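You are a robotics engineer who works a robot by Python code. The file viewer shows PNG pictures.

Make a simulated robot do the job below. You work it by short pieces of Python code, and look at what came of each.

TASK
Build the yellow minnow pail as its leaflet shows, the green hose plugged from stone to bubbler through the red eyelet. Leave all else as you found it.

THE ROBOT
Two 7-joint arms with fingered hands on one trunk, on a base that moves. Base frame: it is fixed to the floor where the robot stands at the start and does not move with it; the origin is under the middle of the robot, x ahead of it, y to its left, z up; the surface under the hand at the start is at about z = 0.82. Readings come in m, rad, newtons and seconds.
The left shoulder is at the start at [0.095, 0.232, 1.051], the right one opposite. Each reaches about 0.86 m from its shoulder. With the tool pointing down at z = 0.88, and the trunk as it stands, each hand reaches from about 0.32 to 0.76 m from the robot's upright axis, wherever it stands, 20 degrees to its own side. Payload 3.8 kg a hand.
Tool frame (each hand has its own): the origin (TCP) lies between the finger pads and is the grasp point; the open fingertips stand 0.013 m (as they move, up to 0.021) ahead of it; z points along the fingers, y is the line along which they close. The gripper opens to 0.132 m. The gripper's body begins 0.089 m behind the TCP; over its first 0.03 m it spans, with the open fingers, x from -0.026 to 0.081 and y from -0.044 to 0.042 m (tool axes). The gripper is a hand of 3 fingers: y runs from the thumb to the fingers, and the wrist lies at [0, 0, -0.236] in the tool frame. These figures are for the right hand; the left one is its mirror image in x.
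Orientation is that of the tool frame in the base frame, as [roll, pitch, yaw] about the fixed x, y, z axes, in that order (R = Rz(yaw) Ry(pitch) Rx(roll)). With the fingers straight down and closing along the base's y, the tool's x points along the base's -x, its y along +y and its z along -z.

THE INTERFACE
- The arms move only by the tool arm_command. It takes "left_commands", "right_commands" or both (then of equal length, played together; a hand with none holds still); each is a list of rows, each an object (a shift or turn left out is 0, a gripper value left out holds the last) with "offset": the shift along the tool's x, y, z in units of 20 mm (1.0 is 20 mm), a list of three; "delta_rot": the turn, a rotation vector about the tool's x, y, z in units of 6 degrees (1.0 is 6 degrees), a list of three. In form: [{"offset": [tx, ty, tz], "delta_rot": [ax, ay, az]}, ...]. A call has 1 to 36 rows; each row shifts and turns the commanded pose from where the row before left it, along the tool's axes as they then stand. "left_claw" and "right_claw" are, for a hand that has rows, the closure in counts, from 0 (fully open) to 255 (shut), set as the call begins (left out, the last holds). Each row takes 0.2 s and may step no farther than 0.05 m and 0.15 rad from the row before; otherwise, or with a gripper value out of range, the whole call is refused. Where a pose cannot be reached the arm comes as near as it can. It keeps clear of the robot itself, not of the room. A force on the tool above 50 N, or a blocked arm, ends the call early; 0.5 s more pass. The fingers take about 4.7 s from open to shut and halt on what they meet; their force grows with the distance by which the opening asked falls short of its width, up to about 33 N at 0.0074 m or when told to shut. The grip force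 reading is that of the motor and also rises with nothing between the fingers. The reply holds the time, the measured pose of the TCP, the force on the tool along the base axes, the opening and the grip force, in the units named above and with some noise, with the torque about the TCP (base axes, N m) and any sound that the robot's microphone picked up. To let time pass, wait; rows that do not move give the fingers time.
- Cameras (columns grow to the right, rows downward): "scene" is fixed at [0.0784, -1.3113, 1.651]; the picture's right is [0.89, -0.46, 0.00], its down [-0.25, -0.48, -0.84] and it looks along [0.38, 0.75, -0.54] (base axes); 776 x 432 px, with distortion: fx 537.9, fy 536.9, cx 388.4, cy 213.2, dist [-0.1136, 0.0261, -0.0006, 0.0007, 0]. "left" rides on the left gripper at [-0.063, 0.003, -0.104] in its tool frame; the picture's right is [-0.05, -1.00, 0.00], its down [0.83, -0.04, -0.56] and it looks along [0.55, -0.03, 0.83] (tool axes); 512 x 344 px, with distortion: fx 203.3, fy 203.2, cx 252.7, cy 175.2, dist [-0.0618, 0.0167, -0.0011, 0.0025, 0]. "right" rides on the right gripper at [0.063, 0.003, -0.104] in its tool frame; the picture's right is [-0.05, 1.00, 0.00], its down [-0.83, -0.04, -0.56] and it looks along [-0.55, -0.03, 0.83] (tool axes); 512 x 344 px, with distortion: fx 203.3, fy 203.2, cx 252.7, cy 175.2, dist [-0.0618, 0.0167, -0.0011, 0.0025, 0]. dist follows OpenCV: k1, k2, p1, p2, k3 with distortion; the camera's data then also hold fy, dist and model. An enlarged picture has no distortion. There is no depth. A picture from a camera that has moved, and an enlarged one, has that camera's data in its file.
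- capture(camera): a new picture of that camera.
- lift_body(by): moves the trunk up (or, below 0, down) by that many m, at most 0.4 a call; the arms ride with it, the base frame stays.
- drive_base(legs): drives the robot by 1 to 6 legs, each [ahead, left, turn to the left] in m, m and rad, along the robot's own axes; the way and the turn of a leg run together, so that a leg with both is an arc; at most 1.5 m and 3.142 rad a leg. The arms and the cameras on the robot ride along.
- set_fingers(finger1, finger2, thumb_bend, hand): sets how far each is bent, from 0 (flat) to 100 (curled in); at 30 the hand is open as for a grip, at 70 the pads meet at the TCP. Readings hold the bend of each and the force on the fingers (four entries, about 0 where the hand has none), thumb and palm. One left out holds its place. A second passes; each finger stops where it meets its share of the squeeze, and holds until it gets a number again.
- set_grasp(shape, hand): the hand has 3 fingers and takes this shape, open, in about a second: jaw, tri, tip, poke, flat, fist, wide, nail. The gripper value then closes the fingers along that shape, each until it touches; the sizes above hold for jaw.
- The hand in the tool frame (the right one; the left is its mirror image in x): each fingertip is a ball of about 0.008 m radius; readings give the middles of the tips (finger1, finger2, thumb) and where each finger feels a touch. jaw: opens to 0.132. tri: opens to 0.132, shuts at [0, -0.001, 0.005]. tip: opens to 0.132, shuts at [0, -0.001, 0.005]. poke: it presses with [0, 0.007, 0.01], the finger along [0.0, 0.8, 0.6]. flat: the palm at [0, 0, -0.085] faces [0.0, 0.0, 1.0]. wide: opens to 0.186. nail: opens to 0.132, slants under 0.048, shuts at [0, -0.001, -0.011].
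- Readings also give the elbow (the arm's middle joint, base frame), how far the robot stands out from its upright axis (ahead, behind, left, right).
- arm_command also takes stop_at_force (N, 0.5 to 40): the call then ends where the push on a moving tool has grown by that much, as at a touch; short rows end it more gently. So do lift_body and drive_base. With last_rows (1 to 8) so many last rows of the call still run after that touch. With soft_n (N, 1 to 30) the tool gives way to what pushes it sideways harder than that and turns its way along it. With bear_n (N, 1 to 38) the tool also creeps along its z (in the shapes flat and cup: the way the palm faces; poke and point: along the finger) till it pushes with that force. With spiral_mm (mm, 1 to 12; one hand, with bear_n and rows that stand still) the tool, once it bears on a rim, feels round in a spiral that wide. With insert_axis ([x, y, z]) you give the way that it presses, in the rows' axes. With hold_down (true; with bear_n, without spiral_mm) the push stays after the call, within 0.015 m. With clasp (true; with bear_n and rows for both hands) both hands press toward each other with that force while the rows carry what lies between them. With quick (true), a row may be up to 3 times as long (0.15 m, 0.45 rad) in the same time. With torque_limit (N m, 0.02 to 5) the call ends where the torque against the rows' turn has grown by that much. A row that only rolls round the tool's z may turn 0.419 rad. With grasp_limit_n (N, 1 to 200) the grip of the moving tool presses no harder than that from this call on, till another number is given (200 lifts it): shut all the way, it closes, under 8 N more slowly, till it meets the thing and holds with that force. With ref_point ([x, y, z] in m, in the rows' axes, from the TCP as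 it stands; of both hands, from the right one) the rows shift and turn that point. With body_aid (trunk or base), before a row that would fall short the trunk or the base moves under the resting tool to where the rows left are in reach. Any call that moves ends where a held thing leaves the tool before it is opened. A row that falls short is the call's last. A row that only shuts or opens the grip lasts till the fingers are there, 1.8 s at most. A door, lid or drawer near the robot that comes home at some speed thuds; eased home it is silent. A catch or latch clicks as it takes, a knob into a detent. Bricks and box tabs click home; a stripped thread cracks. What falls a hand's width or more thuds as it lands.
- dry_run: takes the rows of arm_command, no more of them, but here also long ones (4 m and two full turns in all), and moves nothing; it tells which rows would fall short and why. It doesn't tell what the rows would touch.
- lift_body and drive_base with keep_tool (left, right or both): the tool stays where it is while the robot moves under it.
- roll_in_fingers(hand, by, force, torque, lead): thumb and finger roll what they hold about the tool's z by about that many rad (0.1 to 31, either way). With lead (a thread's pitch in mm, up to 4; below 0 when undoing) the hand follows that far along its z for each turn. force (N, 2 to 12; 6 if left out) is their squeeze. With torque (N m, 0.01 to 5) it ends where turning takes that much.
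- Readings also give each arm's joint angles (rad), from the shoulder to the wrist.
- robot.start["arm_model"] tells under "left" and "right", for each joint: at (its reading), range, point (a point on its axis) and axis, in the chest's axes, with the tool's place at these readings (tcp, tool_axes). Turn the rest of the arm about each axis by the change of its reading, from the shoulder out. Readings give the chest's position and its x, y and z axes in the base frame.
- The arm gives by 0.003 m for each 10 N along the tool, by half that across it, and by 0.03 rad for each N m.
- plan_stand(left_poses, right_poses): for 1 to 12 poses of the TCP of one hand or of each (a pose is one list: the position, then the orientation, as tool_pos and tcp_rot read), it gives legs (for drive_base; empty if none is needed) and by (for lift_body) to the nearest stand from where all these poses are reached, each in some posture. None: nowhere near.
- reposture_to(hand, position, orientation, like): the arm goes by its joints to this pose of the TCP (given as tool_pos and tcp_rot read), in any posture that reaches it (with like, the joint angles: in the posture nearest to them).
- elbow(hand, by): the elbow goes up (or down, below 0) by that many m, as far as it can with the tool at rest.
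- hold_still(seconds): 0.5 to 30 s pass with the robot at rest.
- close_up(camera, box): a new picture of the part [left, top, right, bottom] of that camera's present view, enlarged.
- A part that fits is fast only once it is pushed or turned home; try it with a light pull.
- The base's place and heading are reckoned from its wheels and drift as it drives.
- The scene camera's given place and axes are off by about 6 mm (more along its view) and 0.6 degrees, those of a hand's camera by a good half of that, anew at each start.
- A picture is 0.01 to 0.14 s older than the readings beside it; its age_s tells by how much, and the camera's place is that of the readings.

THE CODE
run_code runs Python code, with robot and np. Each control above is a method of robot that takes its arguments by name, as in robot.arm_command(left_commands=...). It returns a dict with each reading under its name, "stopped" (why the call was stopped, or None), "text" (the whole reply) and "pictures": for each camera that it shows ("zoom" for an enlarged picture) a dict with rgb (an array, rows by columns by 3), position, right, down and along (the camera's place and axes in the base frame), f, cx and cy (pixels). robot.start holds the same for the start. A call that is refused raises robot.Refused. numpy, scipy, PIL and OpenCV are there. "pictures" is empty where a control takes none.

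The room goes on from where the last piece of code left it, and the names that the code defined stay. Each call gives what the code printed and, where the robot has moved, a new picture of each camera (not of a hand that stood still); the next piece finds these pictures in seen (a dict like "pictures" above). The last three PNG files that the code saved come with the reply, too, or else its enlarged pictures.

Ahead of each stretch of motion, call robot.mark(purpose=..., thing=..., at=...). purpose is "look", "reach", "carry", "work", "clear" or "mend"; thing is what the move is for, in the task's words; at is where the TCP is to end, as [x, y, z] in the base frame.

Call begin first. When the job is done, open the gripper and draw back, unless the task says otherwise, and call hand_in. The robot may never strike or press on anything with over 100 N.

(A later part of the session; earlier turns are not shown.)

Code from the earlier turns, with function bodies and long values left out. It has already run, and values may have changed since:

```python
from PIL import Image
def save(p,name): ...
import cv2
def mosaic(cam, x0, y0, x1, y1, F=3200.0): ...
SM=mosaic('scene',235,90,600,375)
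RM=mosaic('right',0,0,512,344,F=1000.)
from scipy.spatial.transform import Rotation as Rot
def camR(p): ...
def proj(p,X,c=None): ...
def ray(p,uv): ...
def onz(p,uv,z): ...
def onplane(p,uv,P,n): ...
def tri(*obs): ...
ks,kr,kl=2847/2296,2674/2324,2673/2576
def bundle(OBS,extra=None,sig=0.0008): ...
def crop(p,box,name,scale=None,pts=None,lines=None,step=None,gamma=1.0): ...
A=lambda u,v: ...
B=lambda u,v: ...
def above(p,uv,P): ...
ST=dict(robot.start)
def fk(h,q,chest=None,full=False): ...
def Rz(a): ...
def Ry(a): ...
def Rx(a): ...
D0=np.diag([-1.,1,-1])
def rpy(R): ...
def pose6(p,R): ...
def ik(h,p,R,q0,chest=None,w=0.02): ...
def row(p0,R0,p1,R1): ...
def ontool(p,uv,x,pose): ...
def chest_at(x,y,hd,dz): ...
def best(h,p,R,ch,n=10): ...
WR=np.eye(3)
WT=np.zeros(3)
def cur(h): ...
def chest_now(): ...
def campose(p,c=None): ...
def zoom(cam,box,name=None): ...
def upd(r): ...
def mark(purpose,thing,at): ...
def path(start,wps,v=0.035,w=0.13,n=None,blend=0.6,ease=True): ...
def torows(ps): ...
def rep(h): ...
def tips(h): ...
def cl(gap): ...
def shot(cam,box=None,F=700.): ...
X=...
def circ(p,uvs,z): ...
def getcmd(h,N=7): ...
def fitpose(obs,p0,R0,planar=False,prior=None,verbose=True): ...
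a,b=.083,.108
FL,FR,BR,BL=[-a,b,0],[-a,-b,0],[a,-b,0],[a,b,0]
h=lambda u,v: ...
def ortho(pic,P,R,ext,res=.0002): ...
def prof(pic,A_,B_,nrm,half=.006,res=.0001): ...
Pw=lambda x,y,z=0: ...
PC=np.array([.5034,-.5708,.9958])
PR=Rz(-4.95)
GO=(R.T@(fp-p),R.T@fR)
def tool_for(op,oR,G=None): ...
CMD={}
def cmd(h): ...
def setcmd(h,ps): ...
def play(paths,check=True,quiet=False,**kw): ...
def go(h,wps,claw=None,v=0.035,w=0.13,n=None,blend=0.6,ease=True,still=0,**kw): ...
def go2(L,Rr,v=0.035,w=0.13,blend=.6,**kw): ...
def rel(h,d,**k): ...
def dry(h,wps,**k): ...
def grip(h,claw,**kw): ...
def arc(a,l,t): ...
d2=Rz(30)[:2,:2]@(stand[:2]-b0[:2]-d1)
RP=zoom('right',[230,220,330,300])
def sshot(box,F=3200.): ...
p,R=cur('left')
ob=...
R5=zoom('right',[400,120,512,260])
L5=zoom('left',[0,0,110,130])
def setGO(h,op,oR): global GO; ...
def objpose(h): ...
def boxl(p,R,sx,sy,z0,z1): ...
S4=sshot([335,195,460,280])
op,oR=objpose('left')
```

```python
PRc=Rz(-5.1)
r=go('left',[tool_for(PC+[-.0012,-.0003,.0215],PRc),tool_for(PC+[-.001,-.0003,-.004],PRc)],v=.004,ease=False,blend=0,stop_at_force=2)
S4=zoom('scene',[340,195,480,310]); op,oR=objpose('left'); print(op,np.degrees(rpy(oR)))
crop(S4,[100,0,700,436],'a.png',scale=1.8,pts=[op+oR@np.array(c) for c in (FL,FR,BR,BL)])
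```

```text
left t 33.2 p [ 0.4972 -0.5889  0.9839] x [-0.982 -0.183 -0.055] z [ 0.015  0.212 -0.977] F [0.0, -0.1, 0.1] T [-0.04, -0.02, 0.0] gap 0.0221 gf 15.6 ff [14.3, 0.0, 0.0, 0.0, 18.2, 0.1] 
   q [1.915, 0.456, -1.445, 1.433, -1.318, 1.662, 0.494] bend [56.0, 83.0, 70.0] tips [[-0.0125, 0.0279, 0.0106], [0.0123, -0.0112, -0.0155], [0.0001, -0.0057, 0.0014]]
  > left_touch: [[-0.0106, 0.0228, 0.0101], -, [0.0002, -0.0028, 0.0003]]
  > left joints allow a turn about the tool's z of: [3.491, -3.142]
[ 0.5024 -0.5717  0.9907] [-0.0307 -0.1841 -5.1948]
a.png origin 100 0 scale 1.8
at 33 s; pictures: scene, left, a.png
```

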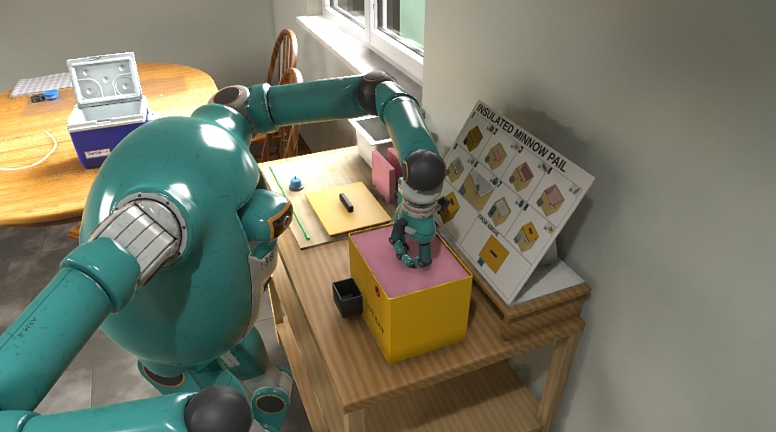

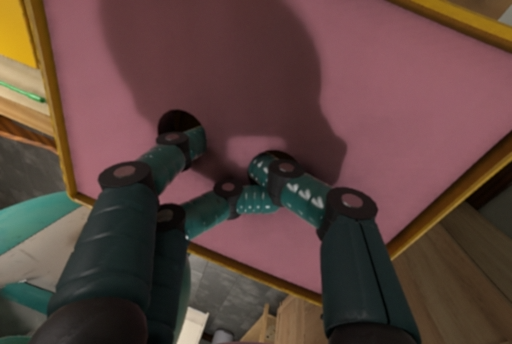

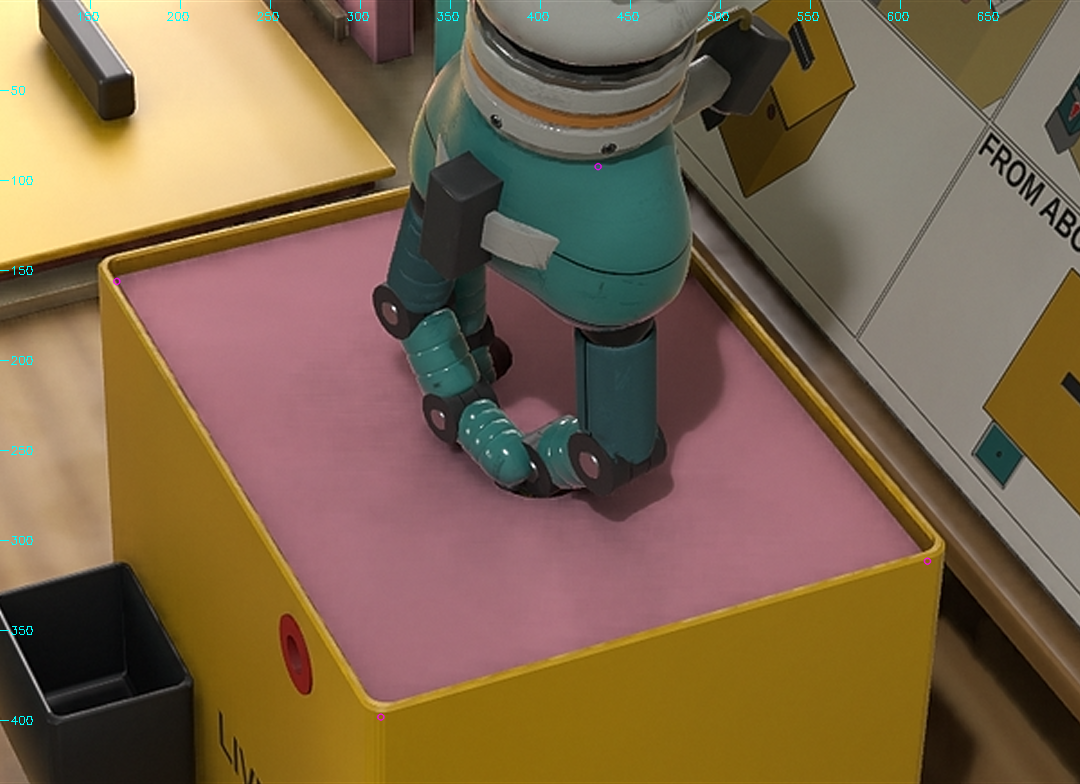

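```python
L6=zoom('left',[0,0,512,344]); L6['W']=(WR.copy(),WT.copy())
r=go('left',[tool_for(PC+[-.0003,0,-.02],PR),tool_for([PC[0]-.0003,PC[1],.836],PR)],v=.005,ease=False,blend=0,stop_at_force=3)
op,oR=objpose('left'); print(op,np.degrees(rpy(oR))); print(tips('left'))
pic=L6
for y in(-.05,.0): print('front',y,prof(pic,Pw(-.088,y),Pw(-.088,y+.012),PR@[-1,0,0],.008))
for y in(-.08,-.055): print('back',y,prof(pic,Pw(.088,y),Pw(.088,y+.012),PR@[1,0,0],.008))
for x in(-.06,.02): print('left',x,prof(pic,Pw(x,.113),Pw(x+.012,.113),PR@[0,1,0],.008)); print('right',x+.04,prof(pic,Pw(x+.04,-.113),Pw(x+.052,-.113),PR@[0,-1,0],.008))
cmd('left')
```

```text
left t 40.1 p [ 0.4973 -0.5879  0.8431] x [-0.982 -0.183 -0.055] z [ 0.015  0.211 -0.977] F [-0.7, 5.3, 14.2] T [-0.19, -0.04, 0.01] gap 0.0234 gf 13.8 ff [8.1, 0.0, 0.0, 0.0, 19.9, 0.0] 
   q [1.707, 0.353, -1.581, 1.365, -1.501, 1.468, 0.489] bend [60.0, 85.0, 68.0] tips [[-0.0122, 0.0212, 0.0097], [0.0117, -0.0138, -0.0165], [0.0001, -0.0146, 0.0044]]
STOPPED: stopped in row 32 (left hand): the force on the tool changed by as much as was asked; the commanded pose now lies on the row's line, as far along as the tool got
  > left_touch: [[-0.0093, 0.0165, 0.0098], -, [0.0031, -0.0138, 0.0118]]
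  > left joints allow a turn about the tool's z of: [3.491, -2.443]
  > stopped in row 32 (left hand): the force on the tool changed by as much as was asked; the commanded pose now lies on the row's line, as far along as the tool got
[ 0.5025 -0.5707  0.8499] [-0.0857 -0.1997 -5.1978]
[[ 0.5054 -0.5633  0.8386]
 [ 0.4882 -0.6068  0.8558]
 [ 0.5001 -0.601   0.8358]]
front -0.05 [(-0.2, 2.8), (3.5, -1.6), (5.9, 0.7)]
front 0.0 [(-0.5, 1.7), (3.1, -1.0)]
back -0.08 [(-7.2, -11.7), (-5.9, 4.1), (-4.6, 10.3), (-2.1, -6.4), (3.3, -5.1)]
back -0.055 [(-7.0, -10.6), (-5.7, 3.6), (-4.5, 6.0), (-3.3, -4.8), (-2.1, -6.2)]
left -0.06 [(-5.2, 4.2), (-1.4, -4.4)]
right -0.019999999999999997 [(-7.7, -2.5), (-0.3, 3.0), (1.5, 6.7), (3.2, -8.1)]
left 0.02 [(-6.0, 5.8), (-2.6, -6.2), (-0.4, 6.2)]
right 0.06 [(-7.4, -3.0)]
at 40 s; pictures: scene, left, 299_zoom.png
```

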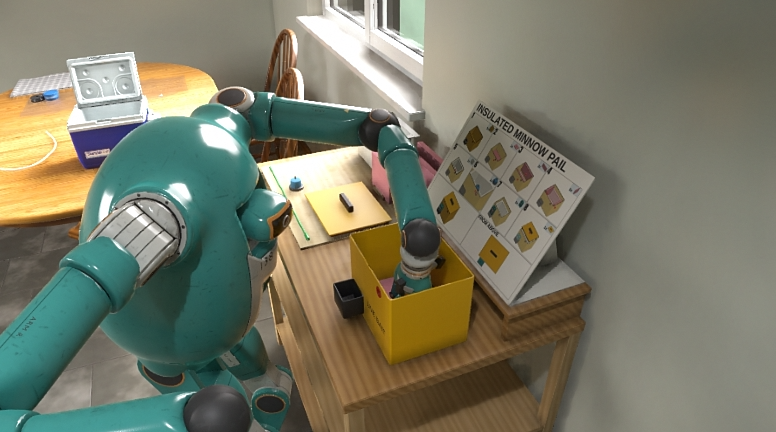

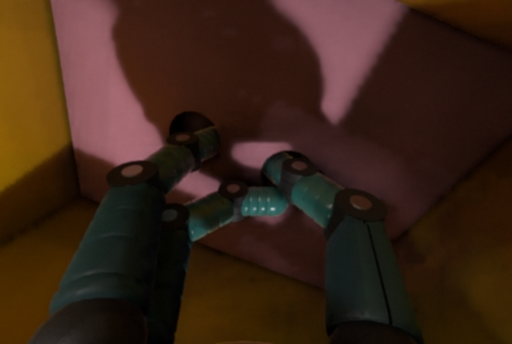

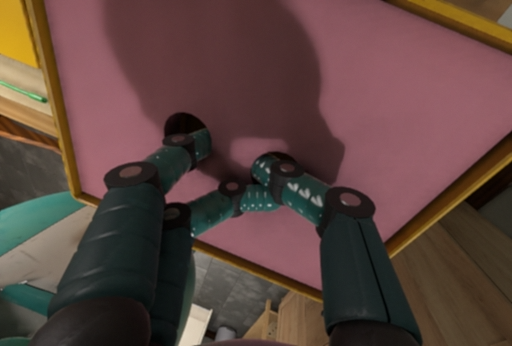

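```python
print('pail floor',above(SM,np.array((912,925))*ks,Pw(.085,.11)))
mark('clear','floor foam',[.5,-.58,1.05])
r=upd(robot.set_fingers(hand='left',finger1=57,thumb_bend=63)); rep('left'); print(tips('left'))
rel('left',[0,0,.03],v=.012)
L7=zoom('left',[0,0,512,344]); crop(L7,[0,0,512,346],'a.png',scale=2,gamma=.6)
```

```text
pail floor [ 0.5968 -0.468   0.824 ]
left t 41.4 p [ 0.4963 -0.5886  0.8452] x [-0.981 -0.184 -0.056] z [ 0.019  0.196 -0.98 ] F [-0.2, 1.5, 17.0] T [-0.45, -0.05, -0.01] gap 0.0391 gf 9.1 ff [0.1, 0.1, 0.1, 0.0, 18.0, 0.0] 
   q [1.71, 0.358, -1.576, 1.377, -1.504, 1.461, 0.496] bend [58.0, 86.0, 60.0] tips [[-0.0118, 0.0253, 0.0102], [0.0115, -0.0154, -0.0177], [-0.0004, -0.0282, 0.0063]]
  > left_touch: [-, -, [0.0056, -0.0311, 0.0163]]
[[ 0.5032 -0.5601  0.8406]
 [ 0.4876 -0.609   0.859 ]
 [ 0.5022 -0.6144  0.8337]]
left t 42.9 p [ 0.4966 -0.5892  0.8687] x [-0.982 -0.182 -0.056] z [ 0.016  0.214 -0.977] F [-0.5, 1.2, 0.4] T [0.0, 0.02, 0.03] gap 0.0595 gf 0.6 ff [0.1, 0.1, 0.0, 0.0, 1.7, 0.1] 
   q [1.747, 0.375, -1.555, 1.395, -1.468, 1.506, 0.499] bend [59.0, 86.0, 60.0] tips [[-0.0123, 0.0231, 0.0111], [0.0115, -0.0154, -0.0177], [-0.0002, -0.0495, 0.0111]]
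  > left_touch: [-, -, [0.0048, -0.0571, 0.0151]]
  > left joints allow a turn about the tool's z of: [3.491, -2.443]
a.png origin 0 0 scale 2
at 43 s; pictures: scene, left, a.png
```

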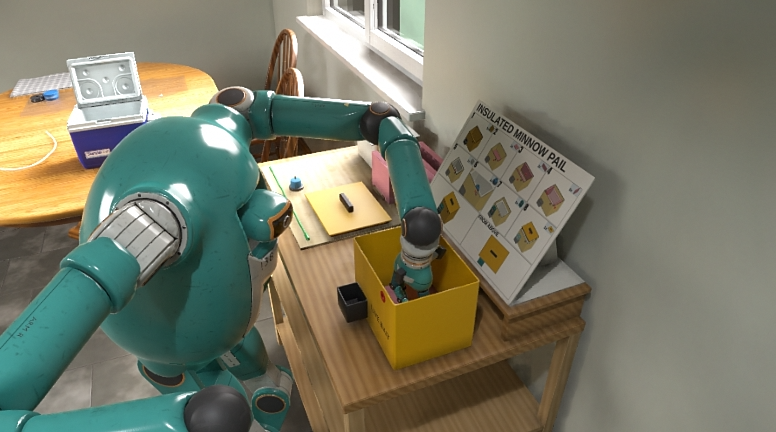

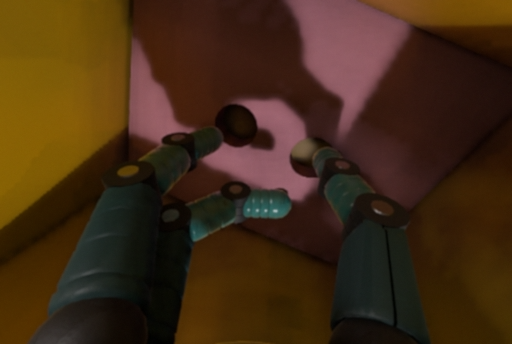

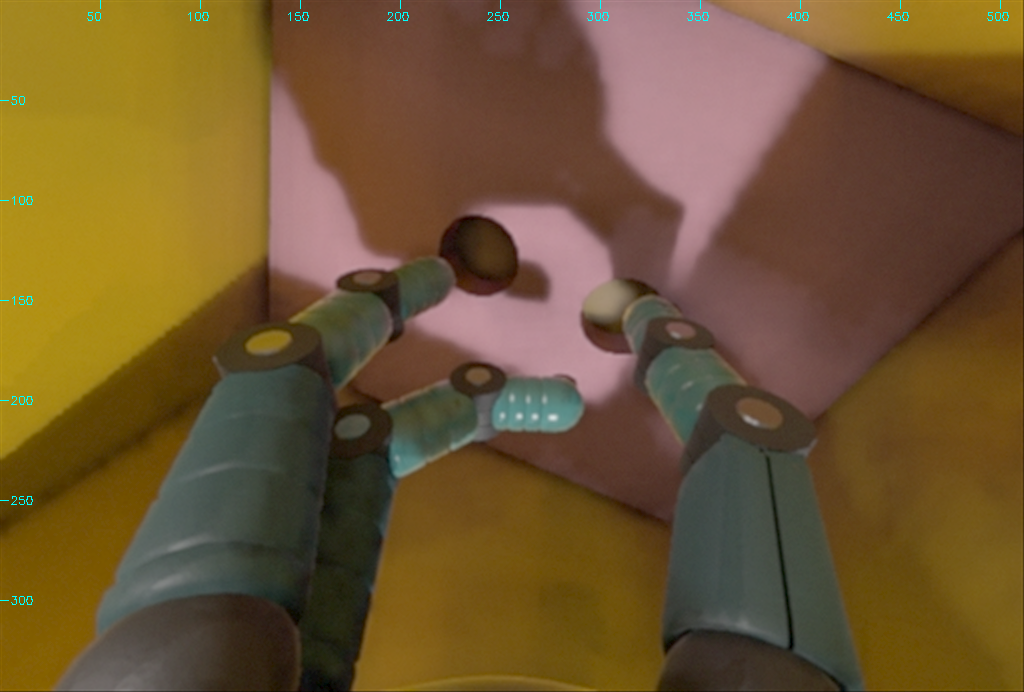

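```python
p,R=cmd('left')
go('left',[(p+[0,0,.08],None),([.5,-.58,1.05],Rz(10)@D0)],claw=cl(.03),v=.03)
S4=sshot([335,200,460,330]); crop(S4,[0,0,1000,1100],'a.png',scale=1)
L7=shot('left',[60,0,420,160],F=500.); crop(L7,[0,0,1200,620],'b.png',scale=1,gamma=.8)
```

```text
left t 46.6 p [ 0.5006 -0.5795  1.0491] x [-0.984 -0.178  0.003] z [-0.003  0.002 -1.   ] F [0.5, 0.2, 0.3] T [0.02, -0.01, -0.01] gap 0.0283 gf 0.0 ff [0.0, 0.1, 0.0, 0.1, 0.0, 0.0] 
   q [1.941, 0.656, -1.311, 1.641, -1.309, 1.59, 0.531] bend [61.0, 62.0, 61.0] tips [[-0.0119, 0.0223, 0.0046], [0.0115, 0.0212, 0.0045], [-0.0003, -0.0232, 0.0037]]
  > left joints allow a turn about the tool's z of: [3.491, -3.316]
a.png origin 0 0 scale 1
b.png origin 0 0 scale 1
at 47 s; pictures: scene, left, a.png, b.png
```

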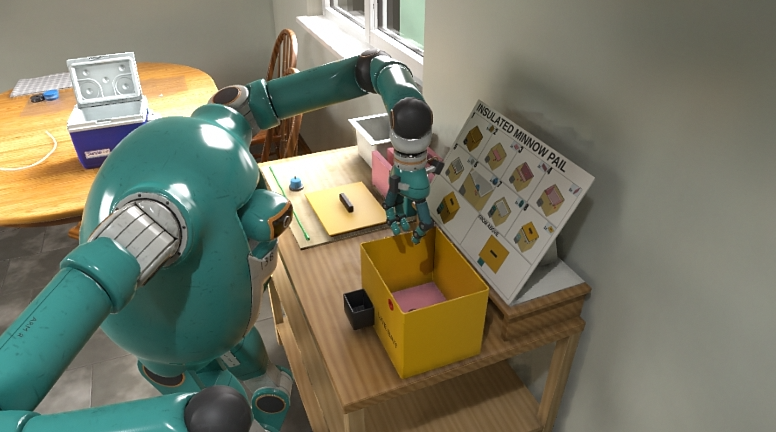

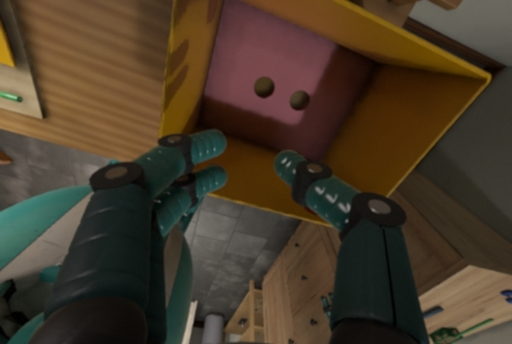

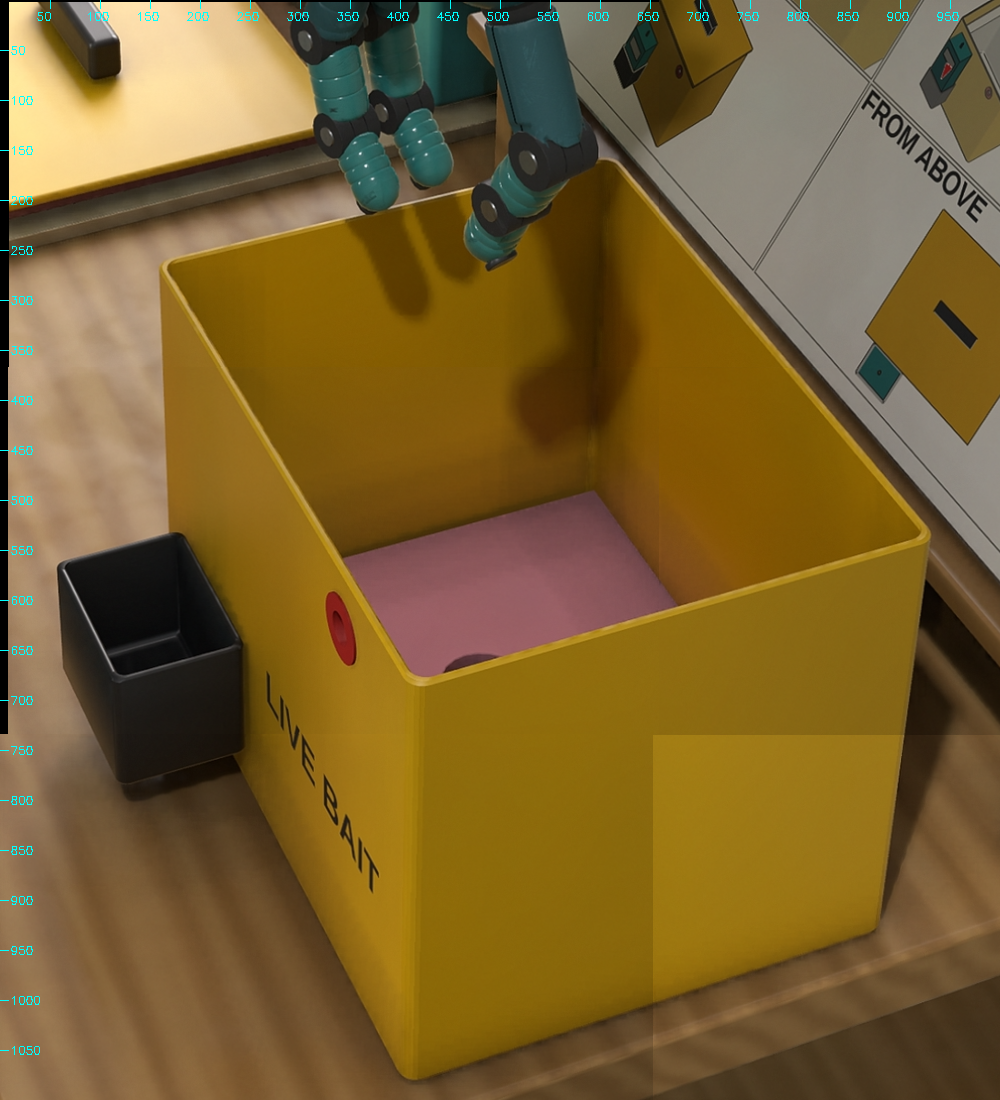

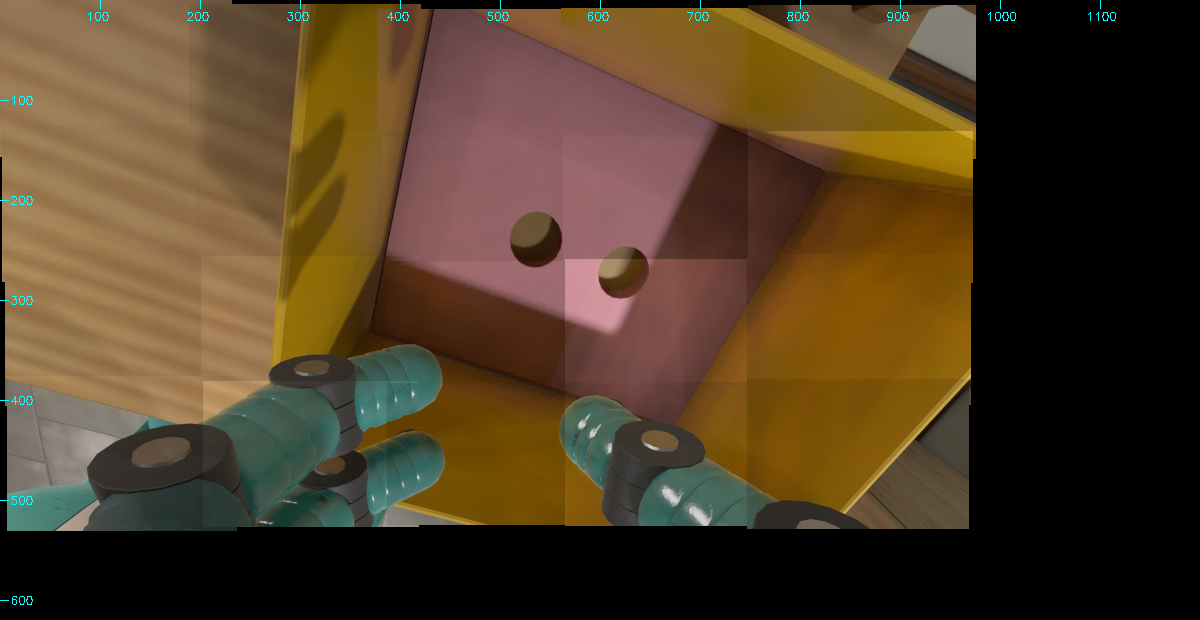

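```python
PC0=PC.copy(); PR0=PR.copy()
def redc(pic,guess=None,rad=250):
    im=pic['rgb'].astype(float); m=(im[...,0]>2.6*im[...,1])&(im[...,0]>2.6*im[...,2])&(im[...,0]>70)
    if guess is not None:
        q=proj(pic,guess); yy,xx=np.mgrid[:m.shape[0],:m.shape[1]]; m&=np.hypot(xx-q[0],yy-q[1])<rad*pic['f']/3200
    n,lab,st,ce=cv2.connectedComponentsWithStats(m.astype(np.uint8)); i=1+np.argmax(st[1:,4])
    hull=cv2.convexHull(np.argwhere(lab==i)[:,::-1].astype(np.float32)); M=cv2.moments(hull); return np.array([M['m10'],M['m01']])/M['m00'],hull[:,0]
e0,hull=redc(SM,X['eye']); er,hr=redc(RM,X['eye'],600); E0,res=tri((SM,e0),(RM,er)); EYE=PR0.T@(E0-PC0); print('eyelet',E0,res,EYE)
Hh=np.array([PR0.T@(onplane(SM,u,E0,PR0[:,0])-E0) for u in hull]); print('eyelet outer',Hh.min(0),Hh.max(0))
def rimpts():
    ts=np.linspace(-.9,.9,40); ds=np.arange(-.005,.0021,.00025); out=[]
    for ax,sg in((0,-1),(0,1),(1,1),(1,-1)):
        P=np.zeros((len(ts),len(ds),3)); P[...,ax]=sg*((.088,.113)[ax]+ds[None]); P[...,1-ax]=ts[:,None]*(.088,.113)[1-ax]; out.append(P)
    return np.array(out)
RIM=rimpts()
def rimsample(pic,p,R):
    q=proj(pic,RIM@R.T+p).astype(np.float32).reshape(160,-1,2); g=cv2.remap(pic['g'],q[...,0],q[...,1],cv2.INTER_LINEAR)
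    g=np.diff(g,axis=1); return g/(np.linalg.norm(g,axis=1,keepdims=True)+8)
def gray(pic): pic['g']=cv2.GaussianBlur(pic['rgb'].astype(np.float32).mean(2),(0,0),1.)
gray(SM); RIM0=rimsample(SM,PC0,PR0)
def fitpail(pic=None,guess=None,span=.004,store=True):
    global PC,PR
    if pic is None: pic=sshot([335,195,460,280])
    gray(pic); y0=np.degrees(rpy(PR)[2])
    if guess is None:
        E=onz(pic,redc(pic,PC+PR@EYE)[0],E0[2]); span=.001
    else: E=np.array(guess)+PR@EYE
    def sc(x):
        R=Rz(x[2]); return -(rimsample(pic,E+[x[0]/1e3,x[1]/1e3,0]-R@EYE,R)*RIM0).sum()
    gs=np.arange(-span,span+1e-6,.001)*1e3
    bst=min(((sc((dx,dy,yw)),dx,dy,yw) for dx in gs for dy in gs for yw in y0+np.arange(-6,6.1,.4)))
    from scipy.optimize import minimize
    x0=np.array(bst[1:]); m=minimize(sc,x0,method='Nelder-Mead',options=dict(initial_simplex=np.r_[[x0],x0+np.eye(3)*.3],xatol=.02,fatol=.01))
    R=Rz(m.x[2]); p=E+[m.x[0]/1e3,m.x[1]/1e3,0]-R@EYE; print('pail',p,'yaw',m.x[2].round(2),'score',round(-m.fun/(RIM0**2).sum(),2),'moved',(p-PC0)[:2])
    if store: PC,PR=p,R
    return pic
fitpail(S4)
# drift of the wheels, from the hand camera
L8=shot('left',[0,0,70,110],F=700.); crop(L8,[0,0,500,700],'a.png',scale=1.2,pts=[X['tFR'],X['hR'],X['lFR']])
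pic=L7
for y in(.02,.03): print('front',y,prof(pic,Pw(-.088,y),Pw(-.088,y+.012),PR@[-1,0,0],.008))
for y in(-.01,.02): print('back',y,prof(pic,Pw(.088,y),Pw(.088,y+.012),PR@[1,0,0],.008))
for x in(-.02,.03): print('left',x,prof(pic,Pw(x,.113),Pw(x+.012,.113),PR@[0,1,0],.008)); print('right',x-.01,prof(pic,Pw(x-.01,-.113),Pw(x,-.113),PR@[0,-1,0],.008))
print('foam top',above(S4,(594,491),Pw(.083,.107)))
```

```text
eyelet [ 0.4091 -0.623   0.975 ] [0.0003, 0.0003] [-0.0895 -0.0602 -0.0208]
eyelet outer [-0.     -0.0114 -0.013 ] [0.     0.0129 0.0112]
pail [ 0.5091 -0.6162  0.9958] yaw -5.63 score 0.7 moved [ 0.0057 -0.0454]
a.png origin 0 0 scale 1.2
front 0.02 [(-2.4, 7.4), (-1.4, -3.6), (0.6, -7.9)]
front 0.03 [(-2.4, 7.2), (-0.8, 5.6), (0.6, -9.5), (2.4, -3.7), (4.2, -4.0), (4.7, -4.0)]
back -0.01 [(-3.9, 8.1), (-1.5, -5.4), (-0.8, -10.5), (3.5, -2.8)]
back 0.02 [(-6.9, -3.4), (-5.8, -3.3), (-4.8, -3.3)]
left -0.02 [(-6.2, 2.8), (-5.0, 3.0), (-3.8, 6.4), (-3.2, 4.5)]
right -0.03 [(0.4, 6.4), (2.3, 10.0), (3.6, -17.3)]
left 0.03 [(-6.6, 3.9), (-3.6, -11.5)]
right 0.019999999999999997 [(0.5, 7.3), (2.4, 7.5), (3.8, -25.8)]
foam top [ 0.603  -0.5184  0.8428]
at 47 s; pictures: a.png
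```

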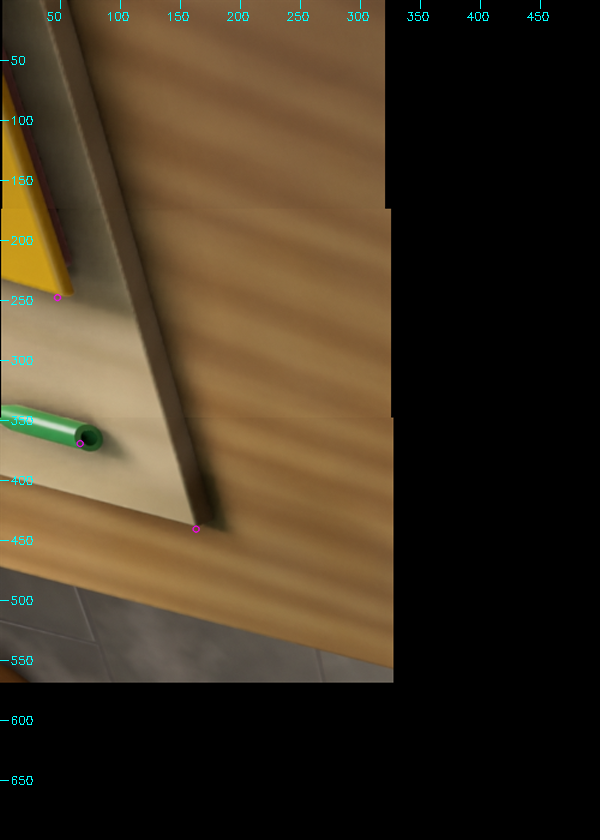

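```python
def setW(dyaw,about,shift):
    global WR,WT
    R=Rz(dyaw); c=np.array(about,float); WT=R@(WT-c)+c+np.array(shift,float); WR=R@WR
setW(.35,[.5,-.61,0],[.0006,.0034,0])
Rp=Rz(-5.3)@D0
a0=Pw(-.006,.036,-.06); a1=a0+[-.001,.0555,0]
mark('mend','yellow minnow pail',a1)
go('left',[(a0+[0,0,.05],Rp),(a0,Rp)],v=.03,quiet=True)
go('left',[(a1,Rp)],v=.005,stop_at_force=6)
fitpail();
```

```text
left t 51.2 p [ 0.5063 -0.5228  0.9369] x [-0.996  0.088 -0.   ] z [-0.    -0.001 -1.   ] F [-0.2, -0.7, -1.1] T [0.07, -0.04, 0.01] gap 0.0288 gf 0.1 ff [0.0, 1.4, 0.1, 0.1, 0.0, 0.0] 
   q [1.74, 0.763, -1.421, 1.881, -1.51, 1.415, 0.33] bend [61.0, 61.0, 61.0] tips [[-0.0119, 0.0223, 0.0046], [0.0122, 0.0234, 0.0054], [-0.0003, -0.024, 0.005]]
  > left_touch: [-, [0.0108, 0.0578, -0.0422], -]
  > left joints allow a turn about the tool's z of: [3.316, -2.618]
pail [ 0.5098 -0.5748  0.9958] yaw -5.38 score 0.71 moved [ 0.0064 -0.004 ]
at 51 s; pictures: scene, left, 351_zoom.png, 352_zoom.png, 353_zoom.png
```

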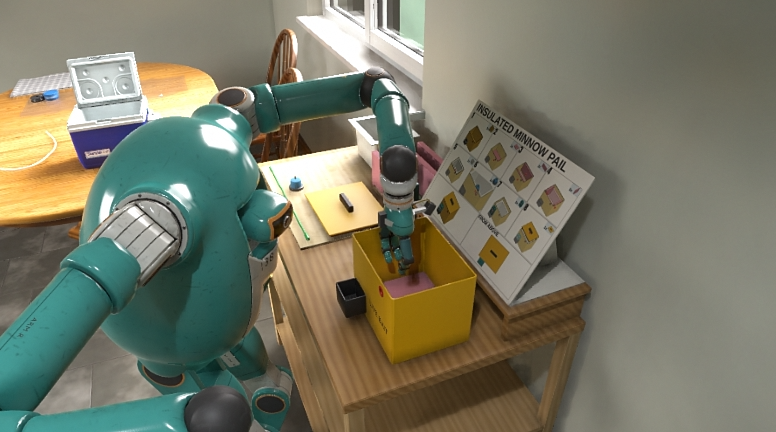

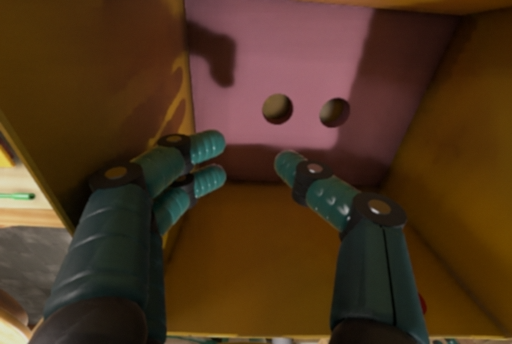

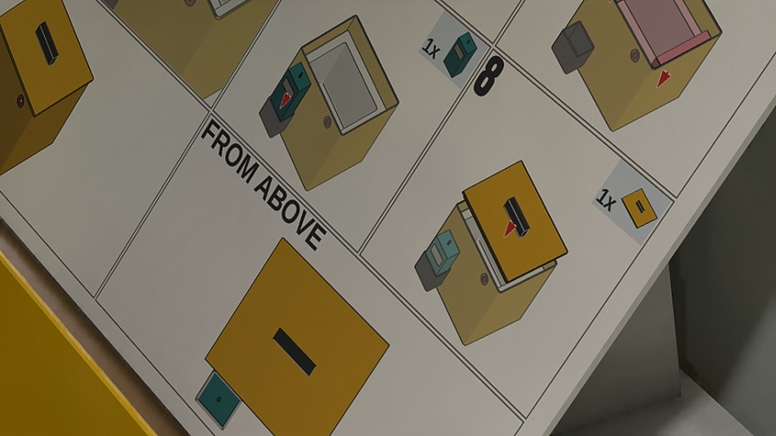

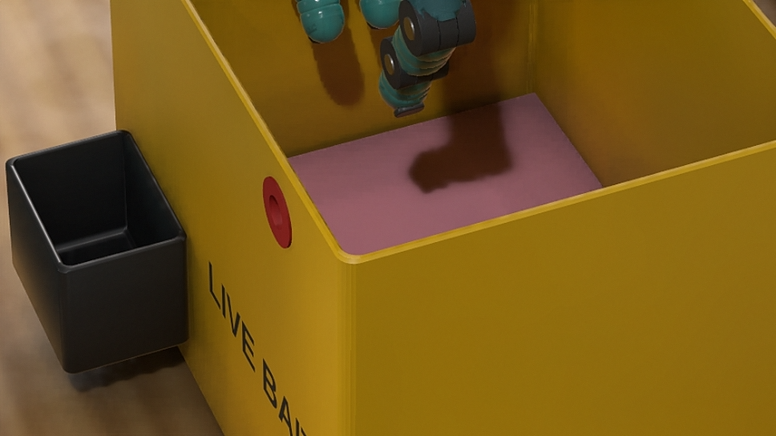

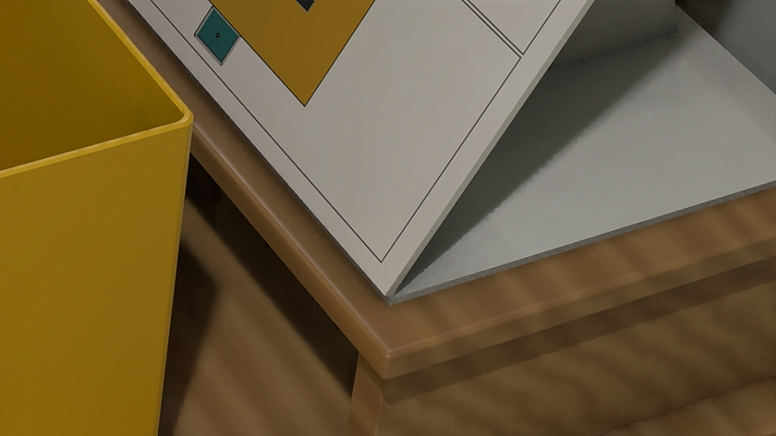

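```python
def nopic(): Image.new('RGB',(8,8)).save('n.png')
zt=.828
b_=onz(SM,A(540,1153),zt); zf=above(SM,A(541,751),b_)[2]; print('foam top',zf)
FO={}
for n,c in dict(s1=[(333,521),(396,510),(609,737),(541,751)],s2=[(518,485),(580,474),(802,695),(737,709)],l1=[(698,449),(760,437),(1108,763),(1079,811)],l2=[(876,414),(936,402),(1186,622),(1160,668)]).items():
    Q=np.array([onz(SM,A(*q),zf) for q in c]); e=(Q[0]+Q[1])/2; d=(Q[0]-Q[3])+(Q[1]-Q[2]); d/=np.linalg.norm(d)
    FO[n]=e-d*(.065 if n[0]=='s' else .108); print(n,FO[n],-np.degrees(np.arctan2(d[0],d[1])))
TR=Rz(-3.9)
Rg=TR@Ry(-14)@Rz(-90)@D0
gp=FO['l1']+TR@[0,-.036,-.012]-Rg[:,2]*.0045
mark('reach','long side foam',gp)
p,R=cmd('left')
go('left',[(p+[0,-.015,.02],None),(p+[0,-.015,.10],None),([.56,-.40,1.05],Rz(-25)@D0),([.68,-.21,1.03],TR@Ry(-10)@Rz(-72)@D0),(gp+[0,0,.06],Rg)],claw=cl(.028),v=.04,w=.14)
L9=shot('left',[130,40,380,250],F=700.)
def foaml(c,R,hl): return boxl(c,R,.0087,hl,0,-.11)
crop(L9,[0,0,1150,900],'a.png',scale=1,lines=[foaml(FO[n],TR,.065 if n[0]=='s' else .108)[0] for n in FO])
```

```text
foam top 0.938468778642732
s1 [ 0.6936 -0.0881  0.9385] -4.056084377722728
s2 [ 0.7437 -0.0917  0.9385] -3.9422173692742724
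l1 [ 0.7911 -0.1375  0.9385] -3.8502975371860395
l2 [ 0.8412 -0.1408  0.9385] -3.799109112004432
left t 55.2 p [ 0.7888 -0.1721  0.9923] x [ 0.065  0.998 -0.001] z [ 0.238 -0.016 -0.971] F [-0.6, 0.8, -0.6] T [-0.01, -0.01, -0.02] gap 0.0273 gf 0.1 ff [0.1, 0.0, 0.1, 0.0, 0.0, 0.0] 
   q [1.407, 1.693, -1.248, 1.712, -1.534, 1.288, -2.309] bend [62.0, 61.0, 62.0] tips [[-0.0119, 0.0223, 0.0046], [0.0119, 0.0223, 0.005], [-0.0002, -0.0234, 0.0043]]
  > left joints allow a turn about the tool's z of: [0.698, -5.236]
a.png origin 0 0 scale 1
at 55 s; pictures: scene, left, a.png
```

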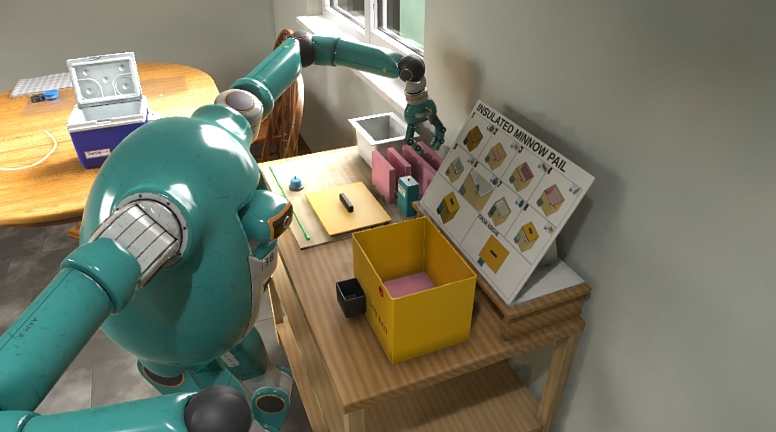

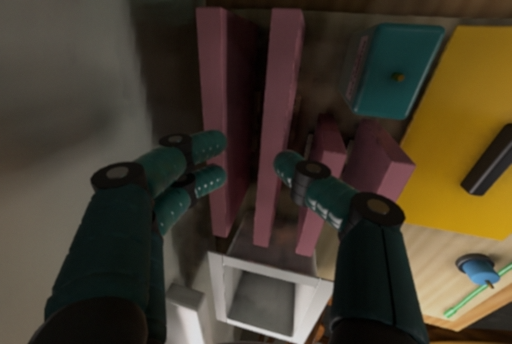

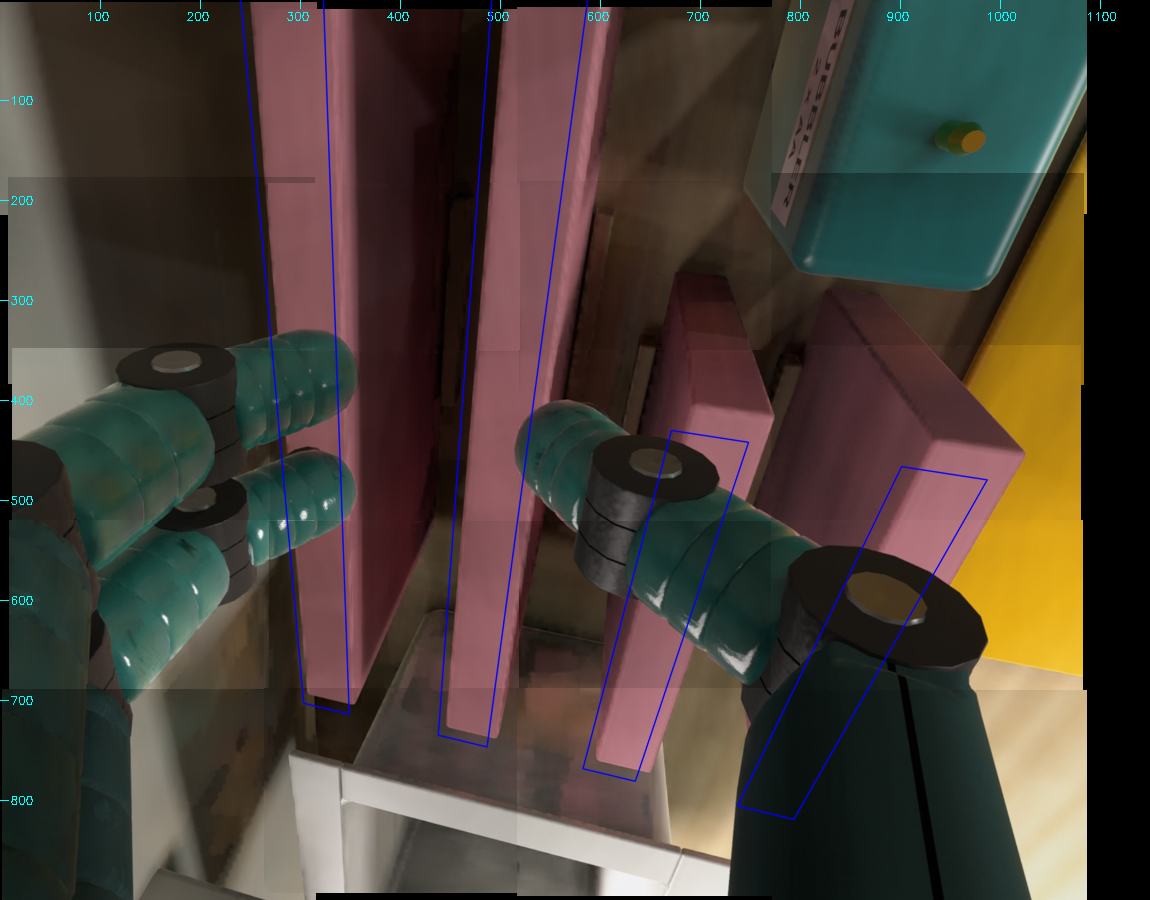

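```python
prs=dict(s1a=((937,440),A(609,737)),s1b=((1025,453),A(541,751)),s2a=((694,403),A(802,695)),s2b=((774,415),A(737,709)),s2c=((597,759),A(580,474)),s2d=((651,772),A(518,485)),l1c=((447,726),A(760,437)),l1d=((498,738),A(698,449)),l2c=((308,693),A(936,402)),l2d=((356,703),A(876,414)),bn=((973,141),A(775,829)),linBR=((290,756),A(909,335)))
for n,(u,v) in prs.items(): print(n,*tri((L9,u),(SM,v)))
L10=zoom('left',[420,230,512,330]); L10['W']=(WR.copy(),WT.copy()); crop(L10,[0,0,512,346],'a.png',scale=2,pts=[X['sn'],X['tFL'],X['TFL']])
L11=zoom('left',[150,230,350,344]); L11['W']=(WR.copy(),WT.copy()); crop(L11,[0,0,512,346],'b.png',scale=2)
L12=zoom('left',[180,0,460,130]); L12['W']=(WR.copy(),WT.copy()); crop(L12,[0,0,512,346],'c.png',scale=2)
```

```text
s1a [ 0.6941 -0.1618  0.9426] [0.0011, 0.0011]
s1b [ 0.6771 -0.1604  0.9424] [0.0012, 0.0012]
s2a [ 0.7437 -0.1657  0.9432] [0.0013, 0.0013]
s2b [ 0.7269 -0.1644  0.943 ] [0.0012, 0.0012]
s2c [ 0.7525 -0.0366  0.9421] [0.0012, 0.0012]
s2d [ 0.7354 -0.0359  0.9426] [0.0012, 0.0012]
l1c [ 0.8024 -0.0397  0.9426] [0.001, 0.001]
l1d [ 0.785  -0.0387  0.9427] [0.001, 0.001]
l2c [ 0.8507 -0.0457  0.9444] [0.0011, 0.0011]
l2d [ 0.8335 -0.0449  0.9443] [0.0012, 0.0012]
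bn [ 0.7069 -0.2185  0.9431] [0.0014, 0.0014]
linBR [ 0.8612 -0.013   0.9474] [0.0006, 0.0006]
a.png origin 0 0 scale 2
b.png origin 0 0 scale 2
c.png origin 0 0 scale 2
at 55 s; pictures: a.png, b.png, c.png
```

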